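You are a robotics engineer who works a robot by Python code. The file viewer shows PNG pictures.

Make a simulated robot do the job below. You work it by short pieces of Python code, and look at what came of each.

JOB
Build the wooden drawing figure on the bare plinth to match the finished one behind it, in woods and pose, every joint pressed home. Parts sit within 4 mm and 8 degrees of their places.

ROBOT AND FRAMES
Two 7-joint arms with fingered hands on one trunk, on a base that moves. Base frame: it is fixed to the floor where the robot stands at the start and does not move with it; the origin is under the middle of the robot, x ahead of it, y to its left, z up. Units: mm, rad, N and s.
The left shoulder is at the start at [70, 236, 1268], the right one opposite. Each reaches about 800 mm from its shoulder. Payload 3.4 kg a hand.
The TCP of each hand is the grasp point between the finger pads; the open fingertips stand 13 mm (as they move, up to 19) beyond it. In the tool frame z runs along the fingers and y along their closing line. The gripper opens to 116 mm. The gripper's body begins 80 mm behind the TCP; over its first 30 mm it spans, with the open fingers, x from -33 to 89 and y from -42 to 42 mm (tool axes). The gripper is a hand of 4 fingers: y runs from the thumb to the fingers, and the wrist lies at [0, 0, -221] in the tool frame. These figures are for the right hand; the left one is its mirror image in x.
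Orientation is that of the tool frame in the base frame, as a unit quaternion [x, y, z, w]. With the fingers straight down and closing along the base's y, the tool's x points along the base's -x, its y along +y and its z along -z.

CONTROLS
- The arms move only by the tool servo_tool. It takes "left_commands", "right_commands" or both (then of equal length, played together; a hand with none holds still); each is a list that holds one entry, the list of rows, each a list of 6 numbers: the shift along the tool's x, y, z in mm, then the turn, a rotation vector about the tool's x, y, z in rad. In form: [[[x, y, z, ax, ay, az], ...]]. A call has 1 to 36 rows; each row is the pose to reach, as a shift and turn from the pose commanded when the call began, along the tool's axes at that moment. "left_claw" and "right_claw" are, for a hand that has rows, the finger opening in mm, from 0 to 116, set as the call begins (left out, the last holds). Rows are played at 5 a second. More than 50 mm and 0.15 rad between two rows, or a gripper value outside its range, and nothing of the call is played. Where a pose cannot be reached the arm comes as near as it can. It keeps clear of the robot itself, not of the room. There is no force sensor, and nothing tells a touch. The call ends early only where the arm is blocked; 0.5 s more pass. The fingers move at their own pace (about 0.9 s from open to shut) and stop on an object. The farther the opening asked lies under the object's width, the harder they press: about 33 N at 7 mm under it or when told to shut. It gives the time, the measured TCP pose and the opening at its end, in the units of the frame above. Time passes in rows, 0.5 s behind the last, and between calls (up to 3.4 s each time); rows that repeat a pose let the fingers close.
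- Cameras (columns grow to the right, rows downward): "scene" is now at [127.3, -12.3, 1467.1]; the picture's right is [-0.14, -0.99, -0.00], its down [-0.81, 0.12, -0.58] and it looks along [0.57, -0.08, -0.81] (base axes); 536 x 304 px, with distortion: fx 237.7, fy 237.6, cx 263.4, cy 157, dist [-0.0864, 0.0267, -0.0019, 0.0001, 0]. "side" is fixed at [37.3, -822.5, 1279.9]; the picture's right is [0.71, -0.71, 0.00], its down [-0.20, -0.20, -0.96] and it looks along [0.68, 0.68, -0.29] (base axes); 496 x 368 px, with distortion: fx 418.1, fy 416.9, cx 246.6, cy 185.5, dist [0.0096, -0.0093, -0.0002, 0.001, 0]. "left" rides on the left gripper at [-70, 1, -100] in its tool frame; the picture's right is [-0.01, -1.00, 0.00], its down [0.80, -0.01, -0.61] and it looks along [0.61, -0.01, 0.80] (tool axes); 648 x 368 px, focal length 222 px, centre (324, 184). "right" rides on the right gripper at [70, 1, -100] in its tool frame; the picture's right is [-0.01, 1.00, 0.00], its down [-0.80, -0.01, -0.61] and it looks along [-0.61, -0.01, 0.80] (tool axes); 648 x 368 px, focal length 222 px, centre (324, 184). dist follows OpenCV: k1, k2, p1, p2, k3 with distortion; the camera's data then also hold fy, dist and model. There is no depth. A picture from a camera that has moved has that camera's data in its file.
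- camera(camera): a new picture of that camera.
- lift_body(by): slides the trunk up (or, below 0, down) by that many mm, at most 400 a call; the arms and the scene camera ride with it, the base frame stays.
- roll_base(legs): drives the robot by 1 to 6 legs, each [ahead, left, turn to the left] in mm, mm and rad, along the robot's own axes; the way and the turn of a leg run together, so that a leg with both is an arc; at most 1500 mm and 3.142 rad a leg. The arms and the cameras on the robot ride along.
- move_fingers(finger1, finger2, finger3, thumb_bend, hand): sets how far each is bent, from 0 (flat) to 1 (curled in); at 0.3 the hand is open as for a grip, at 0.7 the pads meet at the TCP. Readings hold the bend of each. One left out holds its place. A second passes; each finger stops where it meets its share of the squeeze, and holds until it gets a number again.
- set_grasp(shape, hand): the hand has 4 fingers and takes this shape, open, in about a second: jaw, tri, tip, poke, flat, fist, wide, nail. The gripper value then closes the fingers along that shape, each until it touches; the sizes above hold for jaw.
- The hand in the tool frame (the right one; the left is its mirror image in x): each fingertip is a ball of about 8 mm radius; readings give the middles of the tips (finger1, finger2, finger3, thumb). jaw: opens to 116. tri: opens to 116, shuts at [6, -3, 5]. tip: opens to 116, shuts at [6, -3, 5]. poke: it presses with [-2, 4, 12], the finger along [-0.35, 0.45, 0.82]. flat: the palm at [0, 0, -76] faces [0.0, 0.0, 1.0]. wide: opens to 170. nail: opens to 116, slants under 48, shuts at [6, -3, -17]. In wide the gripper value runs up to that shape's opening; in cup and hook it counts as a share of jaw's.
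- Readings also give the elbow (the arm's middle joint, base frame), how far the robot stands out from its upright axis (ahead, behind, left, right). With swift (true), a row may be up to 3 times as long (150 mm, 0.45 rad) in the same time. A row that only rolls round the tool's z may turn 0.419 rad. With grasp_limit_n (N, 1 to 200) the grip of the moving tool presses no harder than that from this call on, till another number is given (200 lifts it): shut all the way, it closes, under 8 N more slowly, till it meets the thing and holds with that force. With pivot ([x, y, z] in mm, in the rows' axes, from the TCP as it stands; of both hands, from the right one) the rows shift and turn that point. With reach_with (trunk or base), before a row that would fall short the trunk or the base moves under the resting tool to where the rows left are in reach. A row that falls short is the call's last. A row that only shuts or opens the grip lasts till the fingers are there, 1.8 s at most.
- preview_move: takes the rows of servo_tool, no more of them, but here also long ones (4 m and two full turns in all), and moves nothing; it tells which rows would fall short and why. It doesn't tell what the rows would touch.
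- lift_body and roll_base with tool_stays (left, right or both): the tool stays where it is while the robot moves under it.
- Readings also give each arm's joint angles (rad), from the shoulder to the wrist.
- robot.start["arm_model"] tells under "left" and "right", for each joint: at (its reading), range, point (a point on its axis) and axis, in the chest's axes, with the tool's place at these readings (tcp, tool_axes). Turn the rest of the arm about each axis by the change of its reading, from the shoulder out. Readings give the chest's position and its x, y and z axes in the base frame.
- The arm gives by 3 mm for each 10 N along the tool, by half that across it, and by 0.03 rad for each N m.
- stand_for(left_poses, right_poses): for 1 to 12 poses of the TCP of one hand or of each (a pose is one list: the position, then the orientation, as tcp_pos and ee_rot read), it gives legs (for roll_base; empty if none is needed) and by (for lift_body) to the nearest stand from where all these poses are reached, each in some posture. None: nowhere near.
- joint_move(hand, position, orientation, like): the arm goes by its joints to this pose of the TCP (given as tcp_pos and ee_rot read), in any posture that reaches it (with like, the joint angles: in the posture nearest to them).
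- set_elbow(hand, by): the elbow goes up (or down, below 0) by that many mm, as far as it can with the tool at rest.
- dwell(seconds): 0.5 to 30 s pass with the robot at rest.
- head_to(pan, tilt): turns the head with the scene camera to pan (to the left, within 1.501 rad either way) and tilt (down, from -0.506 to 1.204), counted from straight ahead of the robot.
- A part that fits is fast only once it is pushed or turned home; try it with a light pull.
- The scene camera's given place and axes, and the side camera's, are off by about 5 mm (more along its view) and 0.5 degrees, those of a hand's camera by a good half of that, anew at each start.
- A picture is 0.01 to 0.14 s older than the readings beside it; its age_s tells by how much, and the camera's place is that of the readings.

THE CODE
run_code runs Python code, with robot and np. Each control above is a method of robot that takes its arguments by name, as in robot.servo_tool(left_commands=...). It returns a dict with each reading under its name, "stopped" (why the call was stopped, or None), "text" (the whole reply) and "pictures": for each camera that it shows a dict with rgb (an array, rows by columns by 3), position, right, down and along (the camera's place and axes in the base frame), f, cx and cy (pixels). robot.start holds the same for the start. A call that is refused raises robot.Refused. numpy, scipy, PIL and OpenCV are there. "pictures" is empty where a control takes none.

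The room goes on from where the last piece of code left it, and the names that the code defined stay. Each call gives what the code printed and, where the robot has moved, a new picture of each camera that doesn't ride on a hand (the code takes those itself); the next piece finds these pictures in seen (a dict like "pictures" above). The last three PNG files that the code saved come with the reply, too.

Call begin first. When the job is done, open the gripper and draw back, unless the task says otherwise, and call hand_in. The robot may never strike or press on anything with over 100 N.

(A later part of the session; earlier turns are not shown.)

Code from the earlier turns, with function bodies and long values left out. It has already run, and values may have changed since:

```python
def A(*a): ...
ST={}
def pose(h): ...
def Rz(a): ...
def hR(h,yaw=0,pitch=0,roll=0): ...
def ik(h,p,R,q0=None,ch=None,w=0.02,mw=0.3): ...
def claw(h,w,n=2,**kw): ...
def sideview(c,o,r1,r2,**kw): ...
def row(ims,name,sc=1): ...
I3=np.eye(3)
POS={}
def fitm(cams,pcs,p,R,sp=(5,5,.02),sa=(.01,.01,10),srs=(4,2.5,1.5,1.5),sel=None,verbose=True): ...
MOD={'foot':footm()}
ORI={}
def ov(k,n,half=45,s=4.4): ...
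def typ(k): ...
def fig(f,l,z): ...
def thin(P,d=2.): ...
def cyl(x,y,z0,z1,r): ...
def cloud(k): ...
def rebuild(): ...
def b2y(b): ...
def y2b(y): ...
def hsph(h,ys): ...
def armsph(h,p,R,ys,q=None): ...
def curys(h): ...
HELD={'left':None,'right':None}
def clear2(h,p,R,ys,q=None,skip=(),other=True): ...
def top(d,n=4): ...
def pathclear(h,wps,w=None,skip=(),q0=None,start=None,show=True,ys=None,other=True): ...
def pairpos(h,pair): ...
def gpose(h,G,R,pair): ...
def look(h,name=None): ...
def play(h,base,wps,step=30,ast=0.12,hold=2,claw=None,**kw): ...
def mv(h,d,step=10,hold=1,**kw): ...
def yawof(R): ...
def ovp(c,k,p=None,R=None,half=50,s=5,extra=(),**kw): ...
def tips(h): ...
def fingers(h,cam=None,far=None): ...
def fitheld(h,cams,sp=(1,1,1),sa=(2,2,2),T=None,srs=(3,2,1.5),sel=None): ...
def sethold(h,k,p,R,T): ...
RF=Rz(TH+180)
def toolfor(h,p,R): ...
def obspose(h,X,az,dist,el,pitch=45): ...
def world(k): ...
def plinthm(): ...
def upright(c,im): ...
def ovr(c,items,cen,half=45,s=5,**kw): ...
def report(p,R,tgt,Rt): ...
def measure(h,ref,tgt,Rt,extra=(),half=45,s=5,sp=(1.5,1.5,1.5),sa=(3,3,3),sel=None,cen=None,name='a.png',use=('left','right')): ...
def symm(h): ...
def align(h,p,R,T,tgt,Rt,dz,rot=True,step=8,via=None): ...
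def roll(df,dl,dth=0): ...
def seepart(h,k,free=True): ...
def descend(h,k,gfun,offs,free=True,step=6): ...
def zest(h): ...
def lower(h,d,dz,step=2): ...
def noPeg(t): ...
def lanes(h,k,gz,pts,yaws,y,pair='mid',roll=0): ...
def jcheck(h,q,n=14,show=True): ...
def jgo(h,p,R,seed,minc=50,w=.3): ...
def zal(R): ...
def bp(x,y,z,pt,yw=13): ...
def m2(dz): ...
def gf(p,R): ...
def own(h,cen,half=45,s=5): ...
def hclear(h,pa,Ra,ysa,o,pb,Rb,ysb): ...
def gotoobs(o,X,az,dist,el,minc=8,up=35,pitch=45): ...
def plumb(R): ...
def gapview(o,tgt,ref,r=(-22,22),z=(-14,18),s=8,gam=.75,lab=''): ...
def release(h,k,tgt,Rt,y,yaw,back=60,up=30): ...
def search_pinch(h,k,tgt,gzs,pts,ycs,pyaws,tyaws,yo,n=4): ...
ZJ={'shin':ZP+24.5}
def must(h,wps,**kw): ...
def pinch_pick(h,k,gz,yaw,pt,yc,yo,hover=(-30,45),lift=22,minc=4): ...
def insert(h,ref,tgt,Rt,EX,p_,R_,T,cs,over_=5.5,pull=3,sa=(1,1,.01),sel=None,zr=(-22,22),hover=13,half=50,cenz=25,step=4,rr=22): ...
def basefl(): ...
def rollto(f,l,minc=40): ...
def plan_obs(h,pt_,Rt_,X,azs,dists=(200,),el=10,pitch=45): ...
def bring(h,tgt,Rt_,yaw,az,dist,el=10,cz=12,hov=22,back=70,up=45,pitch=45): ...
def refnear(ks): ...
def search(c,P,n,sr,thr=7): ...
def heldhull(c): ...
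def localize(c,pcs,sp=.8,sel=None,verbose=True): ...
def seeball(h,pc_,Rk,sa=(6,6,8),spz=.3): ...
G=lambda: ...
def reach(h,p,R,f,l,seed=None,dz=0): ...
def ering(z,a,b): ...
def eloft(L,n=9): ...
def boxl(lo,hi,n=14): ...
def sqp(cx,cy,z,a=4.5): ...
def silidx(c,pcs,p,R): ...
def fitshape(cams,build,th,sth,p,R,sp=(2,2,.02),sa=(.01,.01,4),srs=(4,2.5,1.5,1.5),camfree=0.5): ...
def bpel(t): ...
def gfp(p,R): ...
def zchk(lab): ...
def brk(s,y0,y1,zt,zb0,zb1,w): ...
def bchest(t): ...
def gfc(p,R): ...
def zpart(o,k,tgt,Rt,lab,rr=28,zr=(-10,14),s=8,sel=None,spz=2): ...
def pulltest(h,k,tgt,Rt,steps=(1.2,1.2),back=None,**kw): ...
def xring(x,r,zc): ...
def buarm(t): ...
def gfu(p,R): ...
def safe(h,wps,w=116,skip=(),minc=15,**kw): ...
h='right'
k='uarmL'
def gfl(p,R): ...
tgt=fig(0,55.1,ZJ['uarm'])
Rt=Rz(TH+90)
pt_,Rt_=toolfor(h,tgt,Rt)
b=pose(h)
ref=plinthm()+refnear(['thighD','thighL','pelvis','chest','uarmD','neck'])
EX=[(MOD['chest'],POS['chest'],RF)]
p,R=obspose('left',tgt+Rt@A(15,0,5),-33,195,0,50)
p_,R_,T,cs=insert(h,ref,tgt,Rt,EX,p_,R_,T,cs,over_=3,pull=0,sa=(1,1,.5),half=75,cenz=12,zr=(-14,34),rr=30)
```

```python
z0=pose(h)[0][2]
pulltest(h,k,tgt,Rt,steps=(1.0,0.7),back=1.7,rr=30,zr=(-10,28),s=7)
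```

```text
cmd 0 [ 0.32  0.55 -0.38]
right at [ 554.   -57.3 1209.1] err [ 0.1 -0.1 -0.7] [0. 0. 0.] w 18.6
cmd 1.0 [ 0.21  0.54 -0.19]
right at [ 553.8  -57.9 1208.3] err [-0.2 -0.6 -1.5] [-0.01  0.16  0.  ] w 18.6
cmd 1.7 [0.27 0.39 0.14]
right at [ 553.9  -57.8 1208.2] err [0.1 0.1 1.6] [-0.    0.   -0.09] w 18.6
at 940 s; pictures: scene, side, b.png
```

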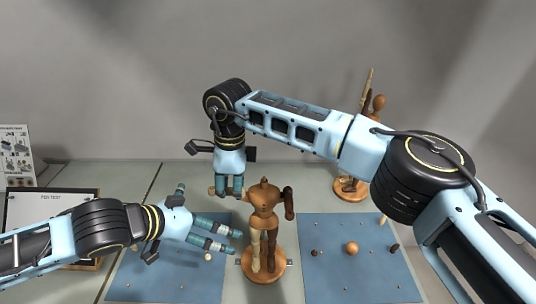

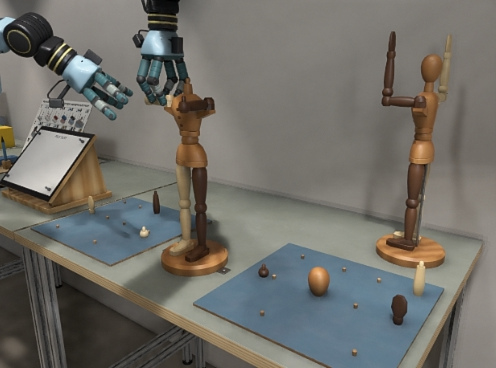

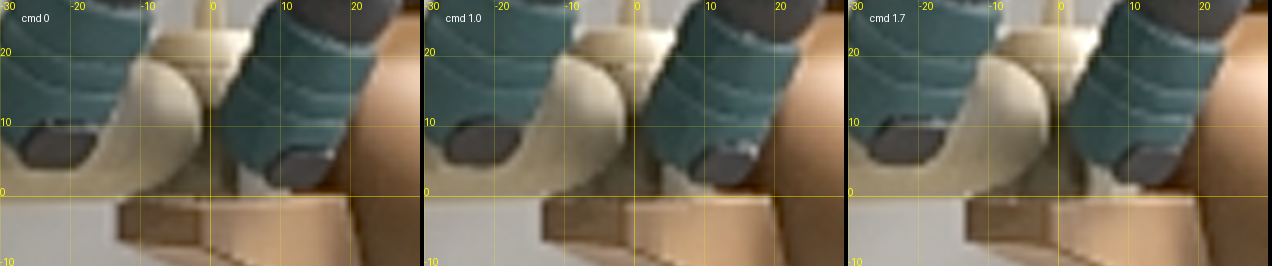

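```python
claw(h,38,n=4); print(ST[h+'_fingertips']); HELD[h]=None
POS[k]=fig(0,55.1,1192.05); ORI[k]=Rt.copy(); rebuild()
print(top(clear2(h,*pose(h),curys(h))))
mv(h,(0,0,35),step=5)
b=pose(h); must(h,[(b[0]+A(0,0,75),b[1]),(A(545,-220,1320),hR(h,90,0)),(A(545,-330,1300),hR(h,60,20))],minc=8,step=30)
c=localize(look('left'),ref); p,R=fitm([c],MOD['uarm'],POS[k],Rt,sp=(.5,.5,1),sa=(2,.5,.5)); report(p,R,POS[k],Rt)
row([ovr(c,[(MOD['uarm'],p,R)],POS[k]+Rt@A(20,0,10),half=(90,55),s=6)],'a.png')
```

```text
[[19.1, 27.0, 4.3], [-18.9, 27.3, 4.4], [-18.7, -26.8, 3.8], [19.2, -26.2, 4.7]]
[('uarmL', 6.1), ('chest', 11.3), ('neck', 43.1), ('otherarm', 50.1)]
right at [ 555.4  -57.1 1243.3] err [0.2 0.7 0.6] [0.08 0.09 0.  ] w 37.8
clear [('uarmL', 33.4), ('chest', 43.3), ('neck', 48.3), ('otherarm', 50.1)] ikerr 0.0 margin 0.26 q [ 2.1   1.1  -1.84  1.97 -1.25  1.32 -1.63]
right at [ 544.3 -333.6 1300.1] err [-0.7 -3.6  0.1] [-0.03 -0.38  0.05] w 37.8
   q [1.702, 1.11, -1.363, 1.986, -1.388, 1.491, -1.576]
loc left [ 0.82 -1.89 -0.94]
fit [ 555.1   -77.23 1192.33] yaw 97.5 tilt [-0.32  0.11] n [149] med 0.22 sd [0.62 0.41 0.23 0.26 0.84 0.61]
offset f,l,z [-0.54  0.68  0.28] rot about f,l,z [-0.15 -0.3  -0.15]
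at 947 s; pictures: scene, side, a.png
```

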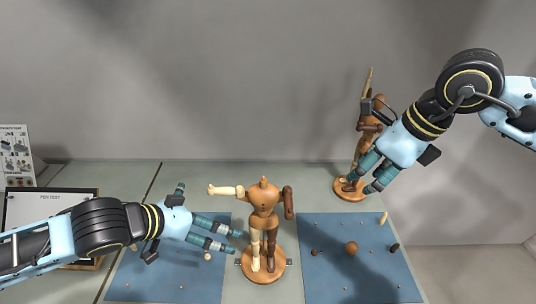

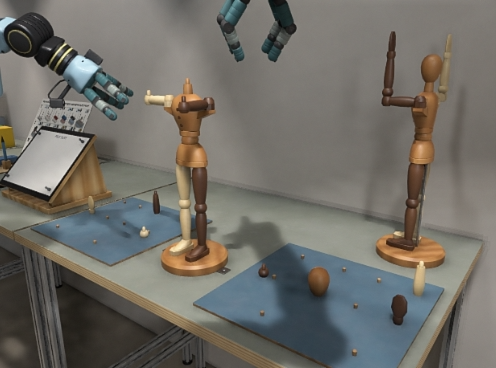

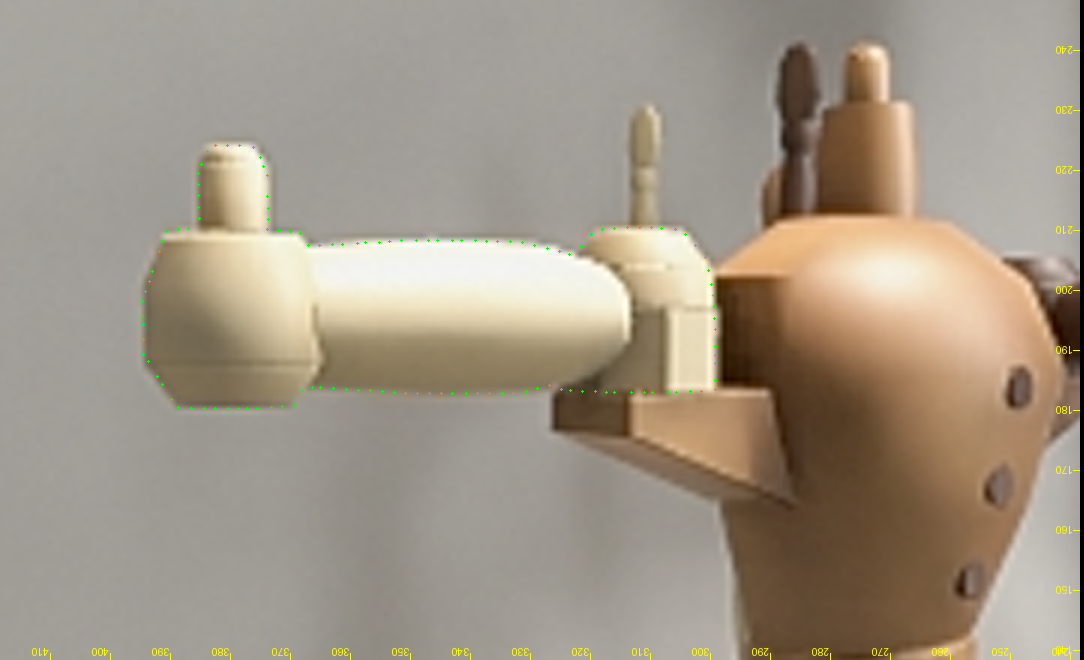

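```python
k='head'; ZJ['head']=ZJ['neck']+20.2+.2; tgt=fig(0,0,ZJ['head'])
for yw in (20,35,50,65,80):
    p,R=gpose(h,POS[k]+A(0,0,33),hR(h,yw,50),'far'); q,e,mg=ik(h,p,R,A(ST[h+'_joint angles']),w=.05)
    p2,R2=gpose(h,tgt+A(0,0,33),hR(h,yw,50),'far'); q2,e2,mg2=ik(h,p2,R2,A(ST[h+'_joint angles']),w=.05)
    print(yw,top(clear2(h,p,R,(48,38),q,skip=[k]),2),q,'%.1f %.2f'%(e,mg),'|',top(clear2(h,p2,R2,(48,38),q2,skip=[k],other=False),2),q2,'%.1f %.2f'%(e2,mg2))
```

```text
20 [('table', 24.7), ('mpegs', 33.4)] [ 0.    0.49 -0.25  1.4  -2.53  0.44 -1.73] 0.0 0.34 | [('neck', 34.3), ('chest', 48.1)] [ 1.51  0.47 -1.4   2.05 -2.4   1.5  -0.25] 0.0 0.46
35 [('table', 24.7), ('mpegs', 35.6)] [ 0.85  0.94 -1.71  1.28 -1.76 -0.11 -1.65] 0.0 0.85 | [('neck', 34.4), ('chest', 48.1)] [ 1.46  0.61 -1.35  2.08 -2.31  1.27 -0.53] 0.0 0.43
50 [('table', 24.7), ('mpegs', 40.1)] [ 1.12  0.83 -2.18  1.09 -2.44 -0.41 -0.87] 0.0 0.39 | [('neck', 34.5), ('chest', 48.3)] [ 1.45  0.71 -1.33  2.05 -2.1   1.04 -0.87] 0.0 0.46
65 [('table', 24.7), ('mpegs', 45.9)] [ 0.32  0.59 -0.35  1.02 -1.57  0.95 -3.  ] 24.3 0.00 | [('neck', 34.3), ('chest', 48.2)] [ 1.48  0.76 -1.35  1.96 -1.77  0.88 -1.32] 0.0 0.56
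80 [('table', 24.7), ('mpegs', 56.0)] [ 0.41  0.65 -0.49  1.06 -1.57  1.08 -3.  ] 63.0 0.00 | [('neck', 34.3), ('chest', 48.1)] [ 1.44  0.74 -1.31  1.81 -1.42  0.91 -1.83] 0.0 0.71
at 947 s; pictures: none, as the robot has not moved
```

```python
for pt in (32,38):
  for yw in (20,35,50,65):
    p,R=gpose(h,POS[k]+A(0,0,33),hR(h,yw,pt),'far'); q,e,mg=ik(h,p,R,A(1,.9,-1.4,1.3,-1.9,.6,-1.3),w=.05)
    p2,R2=gpose(h,tgt+A(0,0,33),hR(h,yw,pt),'far'); q2,e2,mg2=ik(h,p2,R2,A(ST[h+'_joint angles']),w=.05)
    print(pt,yw,top(clear2(h,p,R,(48,38),q,skip=[k]),2),q,'%.1f %.2f'%(e,mg),'|',top(clear2(h,p2,R2,(48,38),q2,skip=[k],other=False),1),q2,'%.1f %.2f'%(e2,mg2))
```

```text
32 20 [('table', 24.7), ('mpegs', 34.0)] [ 0.76  0.87 -1.39  1.34 -2.36  0.52 -0.98] 0.0 0.50 | [('neck', 34.3)] [ 1.7   0.39 -1.47  1.78 -1.94  1.48 -0.39] 0.0 0.53
32 35 [('table', 24.7), ('mpegs', 38.7)] [ 0.85  0.88 -1.51  1.27 -1.88  0.41 -1.59] 0.0 0.98 | [('neck', 34.3)] [ 1.68  0.47 -1.45  1.8  -1.87  1.35 -0.68] 0.0 0.66
32 50 [('table', 24.7), ('mpegs', 45.8)] [ 0.74  0.84 -1.28  1.14 -1.53  0.56 -2.28] 0.0 0.72 | [('neck', 34.4)] [ 1.66  0.52 -1.44  1.78 -1.75  1.25 -1.01] 0.0 0.73
32 65 [('table', 24.7), ('mpegs', 54.5)] [ 0.66  0.73 -1.    0.97 -1.48  0.82 -2.74] 0.0 0.26 | [('neck', 34.2)] [ 1.64  0.55 -1.41  1.72 -1.59  1.2  -1.37] 0.0 0.79
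38 20 [('table', 24.7), ('mpegs', 34.1)] [ 0.48  0.85 -1.03  1.38 -2.54  0.49 -1.04] 0.0 0.33 | [('neck', 34.3)] [ 1.64  0.43 -1.44  1.88 -2.09  1.48 -0.33] 0.0 0.53
38 35 [('table', 24.7), ('mpegs', 38.1)] [ 0.82  0.92 -1.53  1.29 -1.9   0.26 -1.57] 0.0 0.96 | [('neck', 34.4)] [ 1.62  0.52 -1.42  1.9  -2.    1.32 -0.62] 0.0 0.61
38 50 [('table', 24.7), ('mpegs', 44.4)] [ 0.61  0.85 -1.12  1.15 -1.42  0.51 -2.47] 0.0 0.53 | [('neck', 34.4)] [ 1.61  0.59 -1.41  1.88 -1.85  1.18 -0.96] 0.0 0.63
38 65 [('table', 24.7), ('mpegs', 52.8)] [ 0.54  0.69 -0.78  0.94 -1.46  0.86 -2.9 ] 0.0 0.10 | [('neck', 34.2)] [ 1.59  0.62 -1.39  1.81 -1.64  1.1  -1.35] 0.0 0.70
at 947 s; pictures: none, as the robot has not moved
```

```python
must(h,[(A(590,-420,1130),hR(h,35,35))],minc=20)
pinch_pick(h,k,33,35,35,48,38,hover=(-20,55),lift=24,minc=5)
```

```text
clear [('uarmD', 124.9), ('chest', 136.8), ('neck', 169.9), ('head', 200.7)] ikerr 0.0 margin 0.41 q [ 1.33  1.43 -1.6   2.06 -1.87  0.75 -1.32]
right at [ 591.8 -418.  1129.1] err [ 1.8  2.  -0.9] [0.13 0.15 0.07] w 37.8
   q [1.283, 1.426, -1.545, 2.061, -1.874, 0.766, -1.321]
tips [[19.1, 47.6, 4.7], [-19.0, 38.5, 4.9], [-18.7, -39.2, 5.1], [18.8, -47.8, 5.4]] bend [0.42, 0.49, 0.49, 0.42] w 80.9 None
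clear [('head', 40.7), ('mpegs', 74.6), ('table', 79.7), ('handD', 93.6)] ikerr 0.0 margin 0.49 q [ 1.03  1.09 -1.69  1.55 -1.99  0.37 -1.37]
right at [ 625.  -423.9  958.7] err [-1.24  0.73 -0.07] [0.13 0.15 0.07] w 81.0
   q [1.101, 1.093, -1.787, 1.566, -1.997, 0.344, -1.323]
clear [('head', 11.0), ('table', 24.7), ('mpegs', 37.9), ('elbowD', 62.4)] ikerr 0.0 margin 0.73 q [ 1.03  0.89 -1.83  1.28 -1.83  0.22 -1.47]
fit [ 631.5 -420.5  856.1] yaw -0.0 tilt [0. 0.] n [89] med 0.12 sd [0.16 0.15 0.04 0.02 0.02 0.02]
right at [ 637.2 -416.5  921.9] err [ 0.84  0.6  -1.11] [ 0.2  -0.1   0.08] w 81.0
fit [ 631.5 -421.   856.1] yaw 0.0 tilt [-0. -0.] n [109] med 0.13 sd [0.12 0.11 0.04 0.02 0.02 0.02]
right at [ 641.5 -415.1  905.2] err [-0.58 -1.51  1.43] [-0.34 -0.2  -0.5 ] w 81.0
fit [ 631.86 -421.11  856.11] yaw 0.0 tilt [-0. -0.] n [123] med 0.26 sd [0.12 0.12 0.04 0.02 0.02 0.02]
grasp error (tool axes) [-1.02  0.18 -1.67] world [-1.37 -1.18  0.79]
fit [ 631.86 -421.1   856.11] yaw -0.0 tilt [-0. -0.] n [123] med 0.25 sd [0.12 0.11 0.04 0.02 0.02 0.02]
right at [ 642.9 -412.9  902.7] err [ 0.45  0.79 -1.07] [ 0.14 -0.    0.19] w 81.0
fit [ 632.23 -420.27  856.1 ] yaw 0.0 tilt [-0.  0.] n [125] med 0.16 sd [0.1  0.09 0.04 0.02 0.02 0.02]
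grasp error (tool axes) [-0.36  0.    0.92] world [ 0.2   0.13 -0.96]
in hand [-37.04   0.12  31.07]
tips [[19.1, 47.6, 4.7], [-18.8, 23.8, 6.9], [-18.9, -24.9, 6.9], [18.8, -47.8, 5.4]] bend [0.42, 0.58, 0.58, 0.42] w 81.0 None
right at [ 642.5 -413.3  928.4] err [ 0.2 -0.3  0.6] [0. 0. 0.] w 81.0
[[19.1, 47.6, 4.7], [-18.8, 23.8, 6.9], [-18.8, -25.8, 7.5], [18.8, -47.8, 5.4]]
at 959 s; pictures: scene, side, a.png
```

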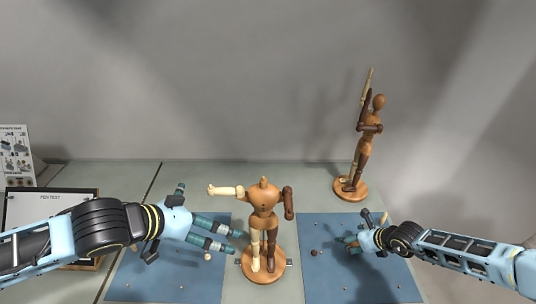

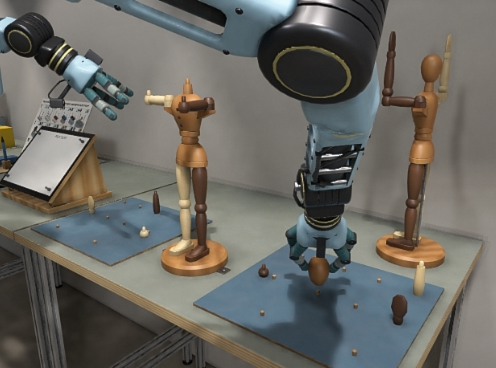

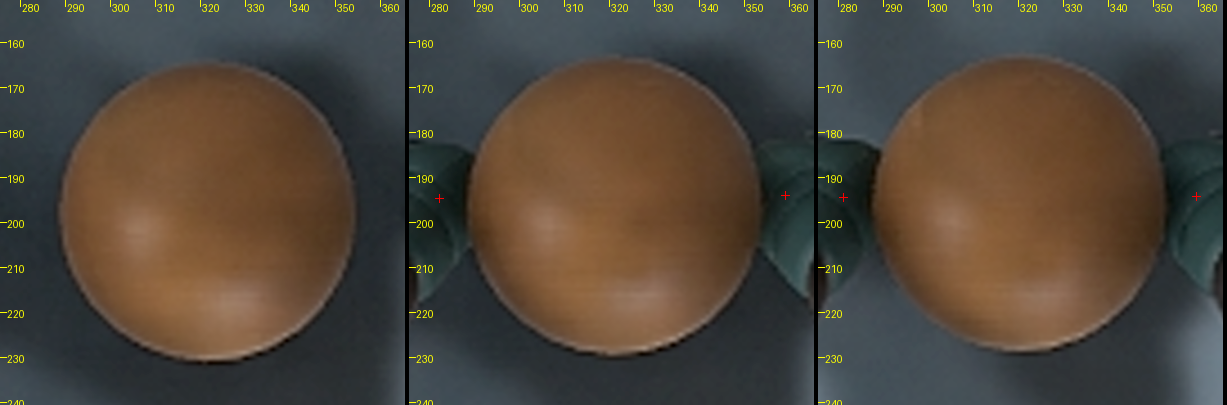

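```python
b=pose(h); must(h,[(b[0]+A(0,0,100),b[1]),(A(560,-320,1330),hR(h,55,35))],minc=15,hold=1)
Rt_=hR(h,55,35); pt_=tgt-Rt_@HELD[h][1]; print(top(clear2(h,pt_,Rt_,curys(h),other=False)))
plan_obs(h,pt_,Rt_,tgt+A(0,0,18),(-25,-35,-45),(195,210),el=6,pitch=48)
```

```text
clear [('table', 63.5), ('mpegs', 68.6), ('elbowD', 85.0), ('handD', 90.8)] ikerr 0.0 margin 0.44 q [ 1.75  1.23 -1.4   2.06 -1.38  1.23 -1.53]
right at [ 557.  -319.3 1327.1] err [-3.   0.7 -2.9] [ 0.09 -0.02  0.24] w 81.1
   q [1.78, 1.229, -1.428, 2.073, -1.372, 1.22, -1.518]
[('neck', 1.1), ('chest', 12.1), ('uarmL', 46.1), ('uarmD', 46.2)]
-25 195 [('uarmL', 38.1), ('uarmD', 68.6)] hands 38 [ 1.15  0.8  -1.12  2.39  0.81 -1.35 -0.67] 0.0 0.13
-25 210 [('uarmL', 49.1), ('uarmD', 79.8)] hands 53 [ 1.14  0.84 -1.1   2.44  0.82 -1.35 -0.65] 0.0 0.07
-35 195 [('uarmL', 30.6), ('uarmD', 78.2)] hands 35 [ 1.14  0.92 -1.08  2.33  1.   -1.15 -0.94] 0.0 0.18
-35 210 [('uarmL', 38.4), ('uarmD', 89.5)] hands 50 [ 1.13  0.98 -1.06  2.39  1.02 -1.14 -0.94] 0.0 0.13
-45 195 [('uarmL', 33.3), ('chest', 87.2)] hands 35 [ 1.13  0.98 -1.05  2.24  1.24 -1.03 -1.27] 0.0 0.28
-45 210 [('uarmL', 36.8), ('chest', 96.7)] hands 49 [ 1.11  1.04 -1.03  2.28  1.27 -1.01 -1.29] 0.0 0.23
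at 963 s; pictures: scene, side
```

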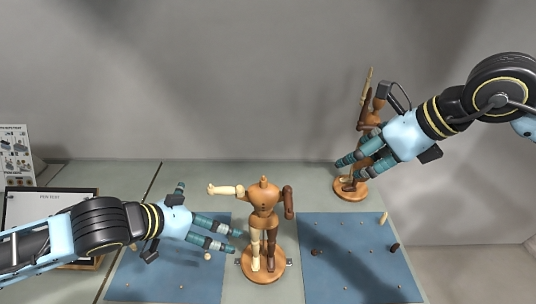

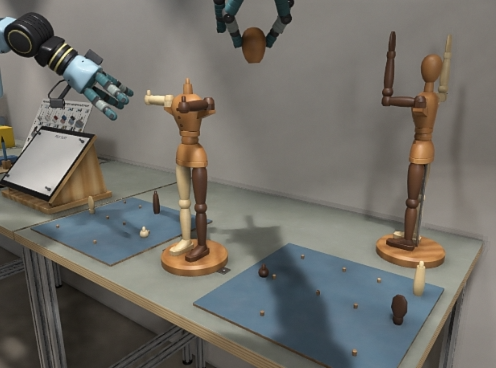

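```python
ref=plinthm()+refnear(['thighD','thighL','pelvis','chest','uarmD','uarmL','neck']); EX=[(MOD['neck'],POS['neck'],I3)]
b=pose('left'); must('left',[(b[0]+A(-15,15,10),b[1]),(b[0]+A(-10,5,100),b[1])],minc=20)
bring(h,tgt,Rt_,55,-30,205,el=6,cz=18,pitch=48,back=45,up=45)
p_,R_,T,cs=measure(h,ref,tgt,plumb(pose(h)[1]@HELD[h][2]),EX,half=60,s=5,sa=(3,3,.01),sp=(2,2,1.5),cen=tgt+A(0,0,32))
print(ST[h+'_fingertips'])
```

```text
clear [('uarmL', 59.5), ('chest', 99.1), ('uarmD', 106.0), ('neck', 119.6)] ikerr 0.0 margin 0.04 q [ 1.1   1.28 -0.94  2.46  1.22 -0.99 -1.06]
left at [ 482.7  -17.5 1287.7] err [ 3.6  0.9 -1.5] [-0.02  0.11  0.09] w 169.9
   q [1.084, 1.281, -0.93, 2.459, 1.222, -0.991, -1.065]
clear [('uarmL', 40.6), ('uarmD', 81.5), ('chest', 96.0), ('neck', 117.4)] ikerr 0.0 margin 0.03 q [ 1.14  0.9  -1.09  2.4   0.91 -1.24 -0.79]
left at [ 492.5  -92.3 1265.7] err [ 0.58 -2.09  0.71] [-0.19  0.44  0.18] w 169.9
   q [1.15, 0.913, -1.094, 2.416, 0.923, -1.237, -0.777]
clear [('neck', 13.9), ('chest', 33.4), ('otherarm', 35.5), ('uarmL', 61.7)] ikerr 0.0 margin 0.44 q [ 1.78  0.57 -1.53  1.8  -1.62  1.13 -1.11]
right at [ 572.4 -122.3 1310.1] err [ 2.25 -0.19  0.96] [-0.16  0.05 -0.33] w 81.1
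   q [1.761, 0.572, -1.503, 1.801, -1.639, 1.147, -1.101]
loc left [-0.37 -0.62 -0.72]
loc right [ 0.44  0.23 -1.09]
fit [ 566.41 -132.27 1262.33] yaw 19.6 tilt [-2.58  1.55] n [98, 113] med 0.21 sd [1.07 0.68 0.2  1.16 1.8  0.02]
offset f,l,z [ 3.34 -0.28 21.88] rot about f,l,z [-1.88 -2.35  0.06]
[[19.1, 47.6, 4.7], [-18.8, 23.8, 6.9], [-19.2, -24.6, 7.7], [18.8, -47.8, 5.4]]
at 970 s; pictures: scene, side, a.png
```

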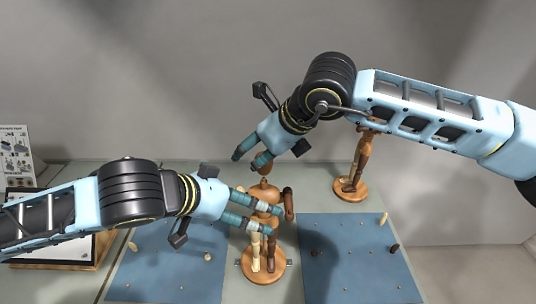

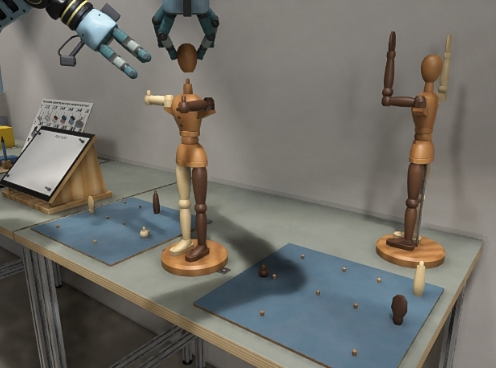

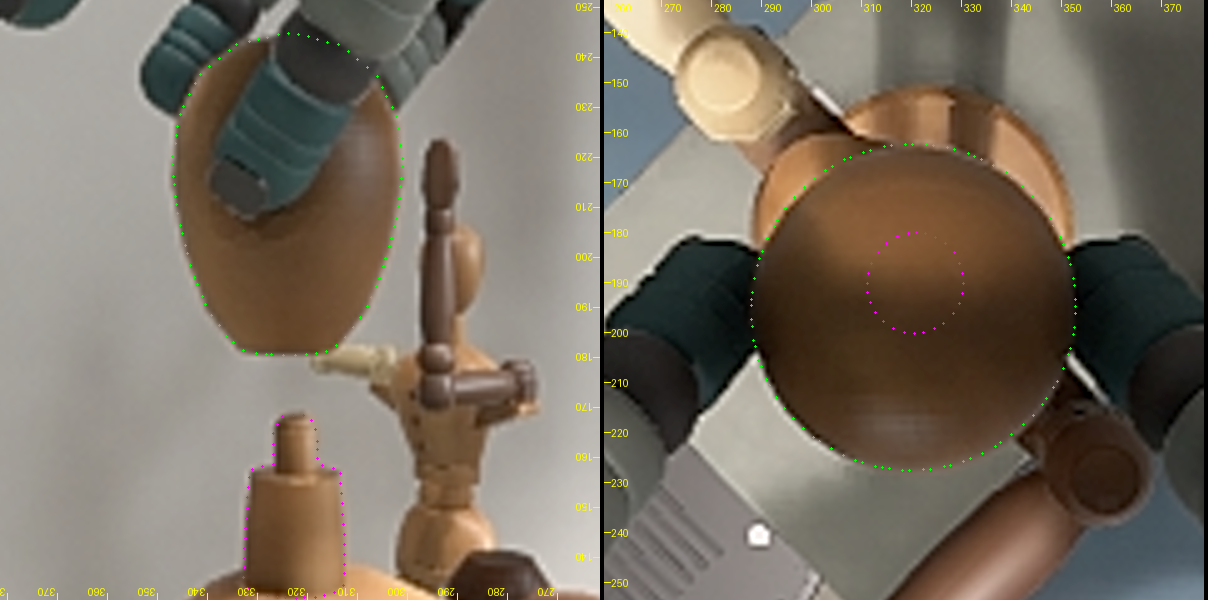

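```python
p_,R_,T=fitheld(h,cs,sp=(1.5,1.5,1.5),sa=(.5,.5,.01))
p_,R_,T,cs=insert(h,ref,tgt,None,EX,p_,R_,T,cs,over_=4.5,pull=0,sa=(.5,.5,.01),half=55,cenz=25,zr=(-24,24))
print(ST[h+'_fingertips'])
```

```text
fit [ 565.19 -131.57 1262.33] yaw 19.5 tilt [-0.51  0.35] n [99, 113] med 0.25 sd [0.48 0.38 0.21 0.68 0.82 0.02]
in hand [-37.35  -0.51  33.01]
right at [ 571.5 -122.2 1301.6] err [ 0.79  1.18 -0.26] [ 0.    0.08 -0.17] w 81.1
loc left [-0.51 -0.61 -0.66]
loc right [ 1.    0.82 -0.58]
fit [ 563.07 -131.91 1253.09] yaw 19.4 tilt [-0.29  0.  ] n [103, 102] med 0.20 sd [0.48 0.38 0.19 0.68 0.81 0.02]
offset f,l,z [ 0.09  0.52 12.64] rot about f,l,z [-0.04 -0.29  0.07]
right at [ 571.9 -121.9 1292. ] err [ 0.42  0.83 -1.46] [-0.15  0.05 -0.01] w 81.1
loc left [-0.35 -0.67 -0.72]
loc right [ 0.42  0.19 -0.97]
fit [ 563.23 -131.73 1244.15] yaw 19.4 tilt [0.04 0.59] n [97, 109] med 0.21 sd [0.49 0.42 0.19 0.73 0.83 0.02]
offset f,l,z [0.26 0.68 3.7 ] rot about f,l,z [-0.58  0.12  0.09]
right at [ 569.6 -123.1 1286.2] err [-2.3 -1.2  2.4] [ 0.15 -0.05  0.01] w 81.1
loc left [ 0.53 -0.86 -0.17]
loc right [ 0.04  0.11 -0.73]
fit [ 562.62 -132.11 1240.41] yaw 19.4 tilt [-0.54 -0.41] n [91, 111] med 0.24 sd [0.5  0.4  0.23 0.71 0.83 0.02]
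offset f,l,z [-0.39  0.38 -0.04] rot about f,l,z [ 0.34 -0.6   0.04]
PRESSED [-0.39  0.38 -0.04] [ 570.06 -123.24 1287.64]
right at [ 571.  -122.2 1288.3] err [ 1.4  0.9 -2.4] [-0.08  0.08  0.11] w 81.1
[[19.1, 47.6, 4.7], [-18.8, 23.8, 6.9], [-19.0, -25.6, 6.8], [18.8, -47.8, 5.4]]
at 975 s; pictures: scene, side, a.png, b.png
```

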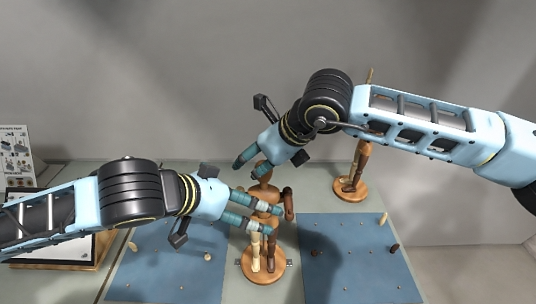

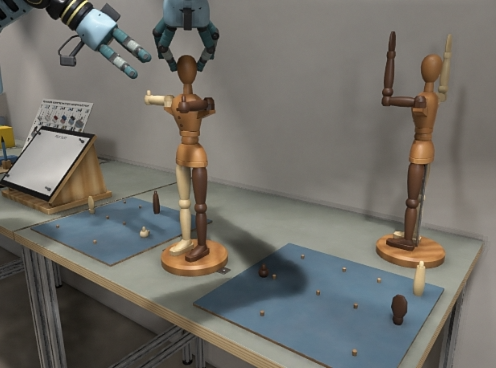

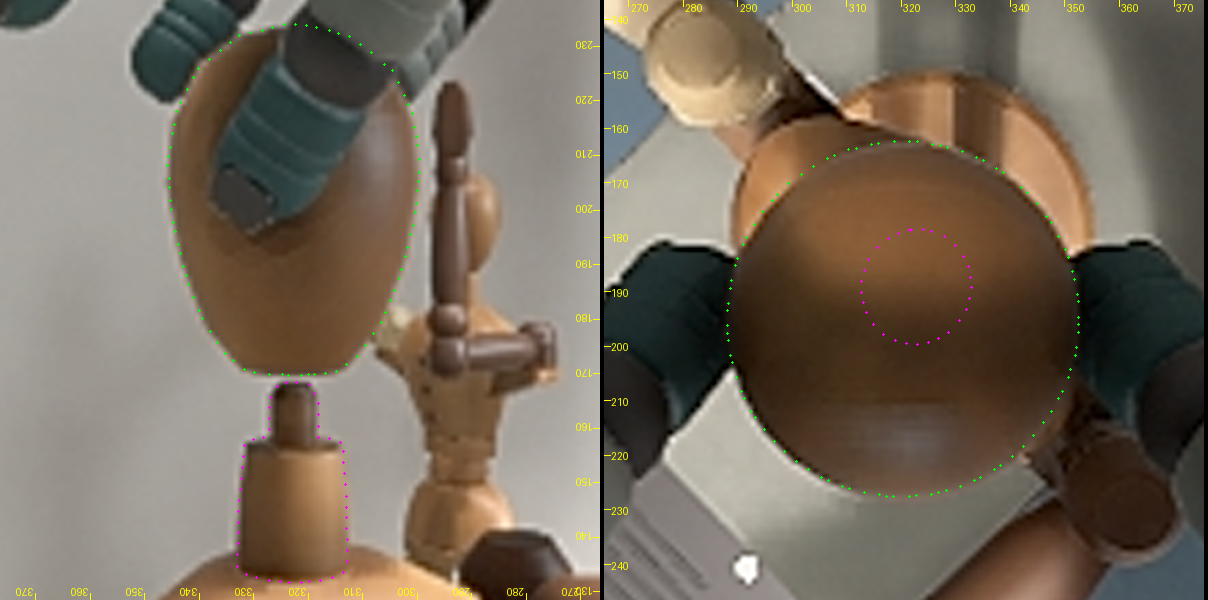

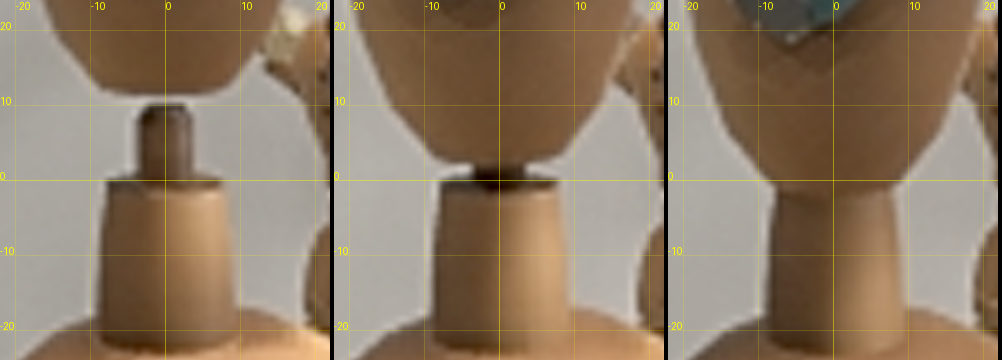

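```python
pulltest(h,k,tgt,I3,steps=(1.2,),back=1.4,rr=26,zr=(-24,24),s=7); print(ST[h+'_fingertips'])
```

```text
cmd 0 [ 0.11  0.15 -0.02]
right at [ 571.5 -122.3 1289.4] err [ 0.5 -0.1 -0.1] [0. 0. 0.] w 81.1
cmd 1.2 [ 0.17  0.08 -0.07]
right at [ 571.4 -122.2 1289.7] err [-0.1  0.1  1.7] [ 0.08 -0.08 -0.11] w 81.1
[[19.1, 47.6, 4.7], [-19.5, 22.9, 7.0], [-19.1, -26.1, 7.9], [18.8, -47.8, 5.4]]
at 976 s; pictures: scene, side, b.png
```

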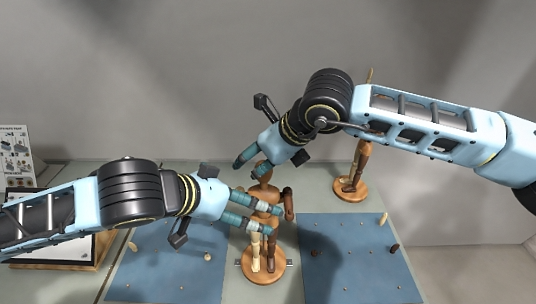

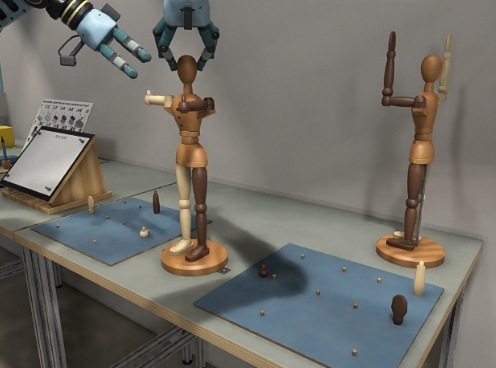

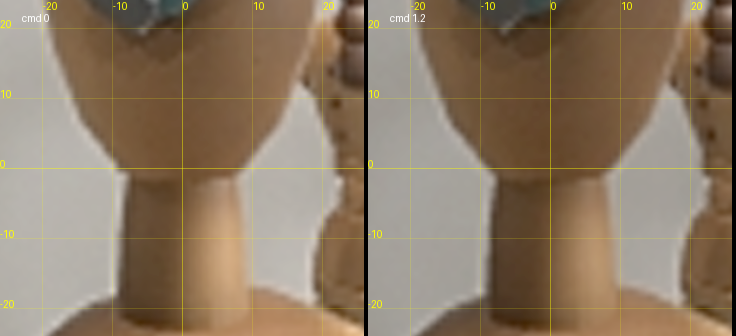

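```python
fingers(h,far=y2b(40)); HELD[h]=None; POS[k],ORI[k]=tgt.copy(),I3.copy(); rebuild()
b=pose(h); bk=-(Rz(55)@A(1,0,0)); must(h,[(b[0]+bk*15+A(0,0,25),b[1]),(b[0]+bk*60+A(0,0,55),b[1]),(A(550,-320,1300),b[1])],minc=5,step=20)
k='elbowD'; ZJ['elbow']=ZJ['uarm']+20.4; tgt=POS['uarmD']+ORI['uarmD']@A(66,0,20.4); print(tgt)
for pt in (35,45):
  for yw in (0,20,35,50,65,80):
    p,R=gpose(h,POS[k]+A(0,0,11),hR(h,yw,pt),'far'); q,e,mg=ik(h,p,R,A(1,.9,-1.4,1.3,-1.9,.6,-1.3),w=.05)
    p2,R2=gpose(h,tgt+A(0,0,11),hR(h,yw,pt),'far'); q2,e2,mg2=ik(h,p2,R2,A(ST[h+'_joint angles']),w=.05)
    print(pt,yw,top(clear2(h,p,R,(46,27),q,skip=[k]),2),q,'%.1f %.2f'%(e,mg),'|',top(clear2(h,p2,R2,(46,27),q2,skip=[k],other=False),2),q2,'%.1f %.2f'%(e2,mg2))
```

```text
tips [[19.1, 47.6, 4.7], [-18.8, 42.4, 5.2], [-18.9, -42.7, 5.3], [18.8, -47.8, 5.4]] bend [0.42, 0.47, 0.47, 0.42] w 81.1 None
clear [('head', 16.2), ('otherarm', 33.8), ('neck', 46.7), ('chest', 62.5)] ikerr 0.0 margin 0.38 q [ 1.69  1.28 -1.43  2.13 -1.43  1.16 -1.51]
right at [ 552.1 -321.1 1300.3] err [ 2.1 -1.1  0.3] [ 0.01  0.05 -0.15] w 81.1
   q [1.649, 1.269, -1.384, 2.133, -1.442, 1.171, -1.501]
[ 504.97 -195.82 1212.45]
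35 0 [('mpegs', -3.9), ('table', 2.7)] [ 1.16  0.43 -2.14  1.28 -2.71  0.76  0.3 ] 0.0 0.16 | [('head', 9.4), ('uarmD', 14.2)] [ 1.78  0.51 -1.7   2.14 -2.03  1.58  0.21] 0.0 0.37
35 20 [('mpegs', -7.1), ('table', 2.7)] [ 0.78  0.61 -1.52  1.31 -2.77  0.61 -0.5 ] 0.0 0.09 | [('uarmD', 14.2), ('head', 21.9)] [ 1.56  0.67 -1.5   2.23 -2.13  1.49 -0.22] 0.0 0.29
35 35 [('mpegs', -2.4), ('table', 2.7)] [ 0.71  0.64 -1.38  1.27 -2.47  0.48 -1.1 ] 0.0 0.39 | [('uarmD', 14.2), ('head', 35.3)] [ 1.54  0.78 -1.48  2.24 -2.06  1.31 -0.52] 0.0 0.27
35 50 [('table', 2.7), ('mpegs', 3.9)] [ 0.84  0.65 -1.55  1.18 -1.88  0.36 -1.75] 0.0 0.98 | [('uarmD', 10.9), ('chest', 37.3)] [ 1.55  0.85 -1.48  2.22 -1.92  1.15 -0.87] 0.0 0.30
35 65 [('table', 2.7), ('mpegs', 9.8)] [ 0.72  0.59 -1.27  1.04 -1.54  0.58 -2.48] 0.0 0.52 | [('uarmD', 7.0), ('head', 30.7)] [ 1.55  0.9  -1.49  2.15 -1.72  1.04 -1.27] 0.0 0.36
35 80 [('table', 2.7), ('mpegs', 15.8)] [ 0.69  0.46 -1.03  0.83 -1.52  0.85 -2.92] 0.0 0.08 | [('uarmD', 3.9), ('head', 18.0)] [ 1.53  0.89 -1.46  2.05 -1.5   1.04 -1.69] 0.0 0.46
45 0 [('mpegs', -3.9), ('table', 2.7)] [ 1.31  0.22 -2.57  1.31 -2.86  0.83  0.87] 2.7 0.00 | [('head', 11.0), ('uarmD', 14.2)] [ 1.85  0.46 -1.82  2.24 -2.18  1.6   0.38] 0.0 0.28
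45 20 [('mpegs', -7.1), ('table', 2.7)] [ 0.03 -0.17  0.14  1.33 -2.86  0.61 -2.17] 13.4 0.00 | [('uarmD', 14.2), ('head', 24.6)] [ 1.43  0.7  -1.47  2.35 -2.41  1.53 -0.16] 0.0 0.16
45 35 [('mpegs', -2.3), ('table', 2.7)] [ 0.27  0.52 -0.75  1.3  -2.56  0.43 -1.54] 0.0 0.30 | [('uarmD', 14.2), ('head', 37.8)] [ 1.4   0.85 -1.43  2.37 -2.33  1.27 -0.46] 0.0 0.14
45 50 [('table', 2.7), ('mpegs', 3.3)] [ 0.68  0.69 -1.39  1.18 -1.63  0.2  -2.13] 0.0 0.87 | [('uarmD', 10.9), ('chest', 42.7)] [ 1.41  0.97 -1.43  2.34 -2.14  1.02 -0.82] 0.0 0.18
45 65 [('table', 2.7), ('mpegs', 9.1)] [ 0.51  0.55 -0.93  1.   -1.43  0.61 -2.84] 0.1 0.16 | [('uarmD', 7.0), ('head', 33.3)] [ 1.46  1.02 -1.47  2.25 -1.82  0.85 -1.27] 0.0 0.27
45 80 [('table', 2.7), ('mpegs', 15.1)] [ 0.53  0.47 -0.76  0.93 -1.57  0.89 -3.  ] 20.8 0.00 | [('uarmD', 3.9), ('head', 20.6)] [ 1.44  1.01 -1.44  2.12 -1.47  0.85 -1.79] 0.0 0.40
at 981 s; pictures: scene, side
```

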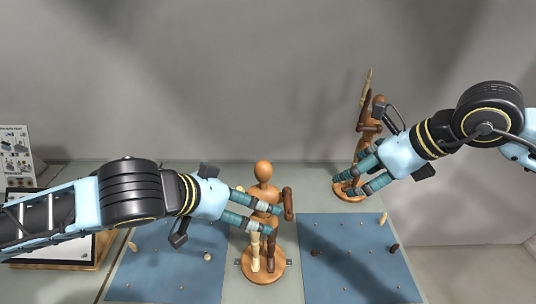

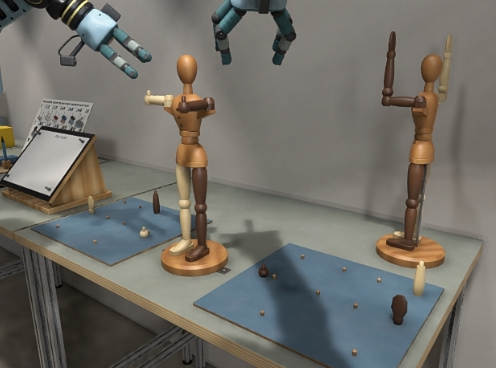

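```python
must(h,[(A(570,-350,1100),hR(h,63,35))],minc=20)
pinch_pick(h,k,11.0,63,35,46,27,hover=(-20,45),lift=25,minc=2)
```

```text
clear [('uarmD', 83.0), ('chest', 96.6), ('otherarm', 115.9), ('head', 126.4)] ikerr 0.0 margin 0.39 q [ 1.28  1.26 -1.62  1.93 -1.54  0.72 -1.97]
right at [ 570.4 -351.1 1101.2] err [ 0.4 -1.1  1.2] [-0.13 -0.34  0.13] w 81.1
   q [1.335, 1.271, -1.67, 1.948, -1.541, 0.712, -1.953]
tips [[18.4, 47.1, 4.6], [-18.8, 29.0, 6.0], [-18.5, -29.3, 4.8], [19.2, -46.8, 4.8]] bend [0.43, 0.56, 0.56, 0.42] w 79.6 None
clear [('elbowD', 35.5), ('mpegs', 38.8), ('table', 47.7), ('plinth', 80.2)] ikerr 0.0 margin 0.61 q [ 1.02  0.8  -1.7   1.34 -1.44  0.43 -2.22]
right at [ 608.6 -302.9  924.6] err [-0.13  1.83 -2.17] [0.04 0.07 0.11] w 79.8
   q [1.028, 0.796, -1.716, 1.344, -1.44, 0.422, -2.211]
clear [('table', 2.7), ('mpegs', 9.9), ('elbowD', 10.6), ('plinth', 41.0)] ikerr 0.0 margin 0.58 q [ 0.91  0.63 -1.63  1.08 -1.32  0.42 -2.42]
fit [ 611.64 -298.34  856.1 ] yaw 0.0 tilt [-0. -0.] n [50] med 0.22 sd [0.25 0.22 0.04 0.02 0.02 0.02]
right at [ 614.1 -295.   898.6] err [-0.23 -1.94  1.08] [0.08 0.22 0.15] w 79.8
fit [ 611.84 -298.79  856.1 ] yaw -0.0 tilt [0. 0.] n [58] med 0.35 sd [0.26 0.25 0.04 0.02 0.02 0.02]
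right at [ 616.4 -285.6  880.5] err [-1.31  1.67 -1.27] [ 0.09 -0.29 -0.19] w 79.8
fit [ 612.01 -297.66  856.1 ] yaw 0.0 tilt [-0. -0.] n [61] med 0.39 sd [0.18 0.26 0.04 0.02 0.02 0.02]
grasp error (tool axes) [-0.35 -1.58  1.11] world [-1.25  1.03 -1.11]
in hand [-24.44   1.57  12.81]
tips [[18.4, 47.1, 4.6], [-18.9, 15.0, 5.5], [-19.6, -17.2, 7.2], [19.2, -46.8, 4.8]] bend [0.43, 0.65, 0.63, 0.42] w 79.8 None
right at [ 615.1 -285.2  906.7] err [-0.8  1.5 -1.5] [ 0.09 -0.08 -0.11] w 79.8
[[18.4, 47.1, 4.6], [-19.3, 14.5, 6.0], [-18.9, -18.1, 8.5], [19.2, -46.8, 4.8]]
at 991 s; pictures: scene, side, a.png
```

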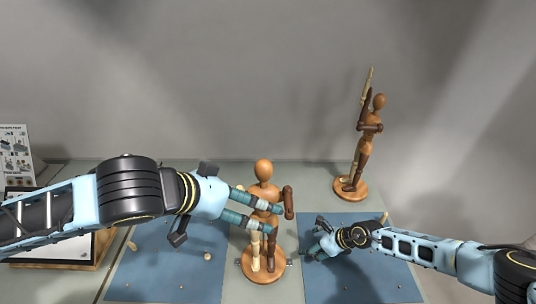

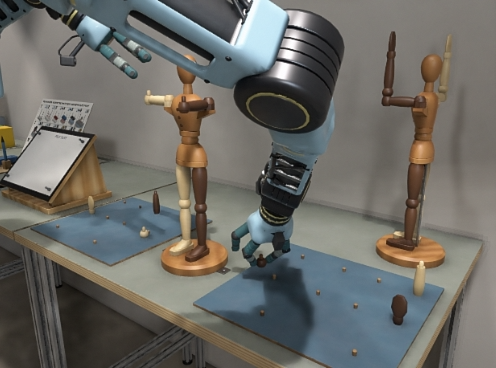

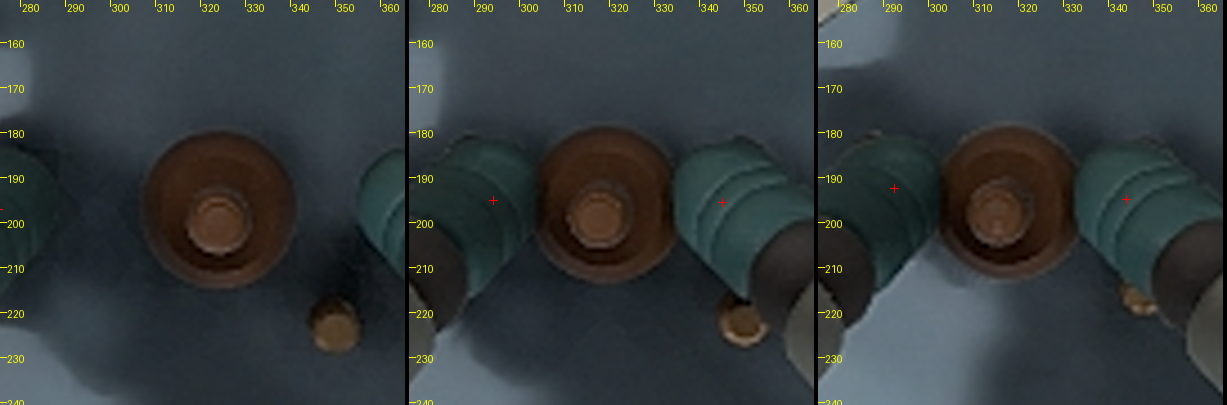

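```python
c=look(h); k_,tp,tR=HELD[h]; T=c['T']
p_,R_=fitm([c],MOD['elbow'],T[0]+T[1]@(tp+A(0,-3.3,0)),T[1]@tR,sp=(2,2,.5),sa=(.3,.3,.01),srs=(5,3,1.5)); sethold(h,k,p_,R_,T)
row([ovp(c,k,p_,R_,half=40,s=5)],'a.png')
b=pose(h); must(h,[(b[0]+A(0,-10,100),b[1]),(A(520,-330,1290),hR(h,42,35))],minc=15,hold=1)
Rt_=hR(h,42,35); pt_=tgt-Rt_@HELD[h][1]; print(top(clear2(h,pt_,Rt_,curys(h),other=False)))
plan_obs(h,pt_,Rt_,tgt+A(0,0,10),(-30,-40,-50),(200,215),el=4,pitch=48)
```

```text
fit [ 607.69 -295.81  881.1 ] yaw -0.1 tilt [0.02 0.05] n [46] med 0.24 sd [0.26 0.22 0.88 0.6  0.6  0.02]
in hand [-24.62  -2.16  13.17]
clear [('mpegs', 34.1), ('table', 41.8), ('uarmD', 62.7), ('plinth', 64.3)] ikerr 0.0 margin 0.17 q [ 1.72  1.36 -1.44  2.35 -1.6   1.18 -1.14]
right at [ 521.4 -332.4 1282.5] err [ 1.4 -2.4 -7.5] [-0.49  0.12  0.29] w 79.8
   q [1.682, 1.375, -1.428, 2.353, -1.618, 1.173, -1.152]
[('uarmD', 1.8), ('chest', 39.9), ('head', 41.8), ('neck', 49.8)]
-30 200 [('uarmL', 59.1), ('chest', 64.8)] hands 44 [ 1.06  0.69 -1.28  2.51  0.57 -1.41 -0.55] 0.0 0.00
-30 215 [('uarmL', 71.4), ('chest', 78.7)] hands 57 [ 0.82  0.6  -1.09  2.51  0.52 -1.53 -0.72] 13.7 0.00
-40 200 [('uarmL', 41.6), ('chest', 50.3)] hands 45 [ 1.05  0.84 -1.22  2.48  0.76 -1.17 -0.8 ] 0.0 0.03
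-40 215 [('uarmL', 52.5), ('chest', 63.1)] hands 60 [ 0.96  0.86 -1.13  2.51  0.77 -1.2  -0.85] 5.7 0.00
-50 200 [('uarmL', 23.4), ('chest', 34.4)] hands 42 [ 1.06  0.93 -1.18  2.4   1.   -0.99 -1.12] 0.0 0.11
-50 215 [('uarmL', 31.6), ('chest', 46.7)] hands 57 [ 1.05  1.   -1.17  2.45  1.03 -0.97 -1.13] 0.0 0.07
at 994 s; pictures: scene, side, a.png
```

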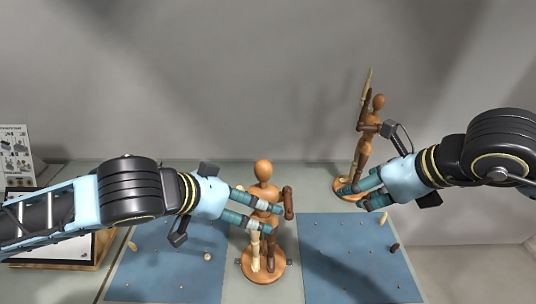

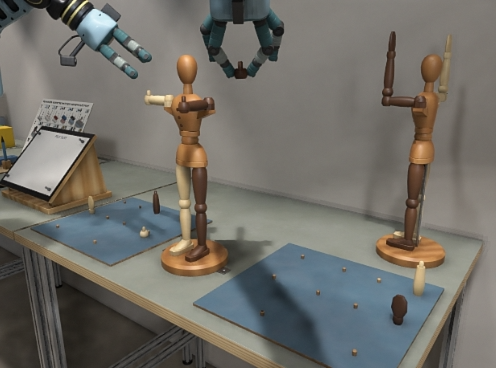

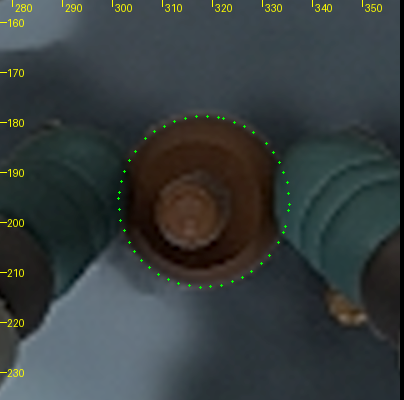

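```python
b=pose('left'); must('left',[(b[0]+A(-5,35,25),b[1])],minc=20)
rollto(-565,-10,minc=30)
plan_obs(h,pt_,Rt_,tgt+A(0,0,10),(-38,),(200,),el=4,pitch=48)
ref=plinthm()+refnear(['pelvis','chest','uarmD','uarmL','neck','head']); EX=[(MOD['uarm'],POS['uarmD'],RF)]
bring(h,tgt,Rt_,42,-38,200,el=4,cz=10,pitch=48,back=40,up=45)
p_,R_,T,cs=measure(h,ref,tgt,plumb(pose(h)[1]@HELD[h][2]),EX,half=45,s=6,sa=(3,3,.01),sp=(1.5,1.5,1.5),cen=tgt+A(0,0,18))
print(ST[h+'_fingertips'])
```

```text
clear [('uarmL', 50.7), ('uarmD', 90.7), ('head', 94.2), ('chest', 108.3)] ikerr 0.0 margin 0.09 q [ 1.17  1.04 -1.01  2.42  1.09 -1.2  -0.87]
left at [ 486.1  -56.5 1290.9] err [-2.6  0.   1.2] [ 0.04 -0.01 -0.1 ] w 169.9
   q [1.173, 1.056, -0.998, 2.442, 1.094, -1.199, -0.866]
roll clear [('uarmL', 78.3), ('head', 100.6), ('uarmD', 102.0), ('neck', 128.1)]
base 6.2 -216.4 0.136 fig [-563.08   -9.18    0.  ] None chest z 1398.0
-38 200 [('uarmL', 44.9), ('chest', 53.1)] hands 46 [ 1.07  0.81 -1.19  2.35  0.81 -1.13 -0.88] 0.0 0.17
clear [('uarmL', 45.0), ('chest', 53.7), ('head', 58.6), ('neck', 67.3)] ikerr 0.0 margin 0.06 q [ 1.07  0.82 -1.19  2.35  0.81 -1.13 -0.87]
left at [ 441.7 -146.8 1224. ] err [-2.14 -0.01  2.49] [-0.01  0.08 -0.08] w 169.9
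   q [1.063, 0.827, -1.183, 2.358, 0.819, -1.131, -0.878]
clear [('uarmD', 12.9), ('otherarm', 33.3), ('head', 37.9), ('chest', 55.1)] ikerr 0.0 margin 0.18 q [ 1.65  0.73 -1.52  2.02 -1.88  1.18 -0.8 ]
right at [ 516.2 -186.1 1258. ] err [ 0.41  2.89 -1.36] [ 0.14 -0.11  0.16] w 79.8
   q [1.618, 0.724, -1.501, 2.035, -1.916, 1.19, -0.785]
loc left [ 0.13 -0.56 -0.78]
loc right [ 0.83 -0.15 -0.08]
fit [ 503.33 -193.35 1231.16] yaw -20.7 tilt [0.38 2.66] n [24, 49] med 0.20 sd [0.72 0.64 0.42 4.2  4.22 0.02]
offset f,l,z [-1.3   2.67 18.71] rot about f,l,z [-2.58  0.73 -0.04]
[[18.4, 47.1, 4.6], [-19.3, 14.5, 6.0], [-18.9, -18.1, 8.5], [19.2, -46.8, 4.8]]
at 1001 s; pictures: scene, side, a.png
```

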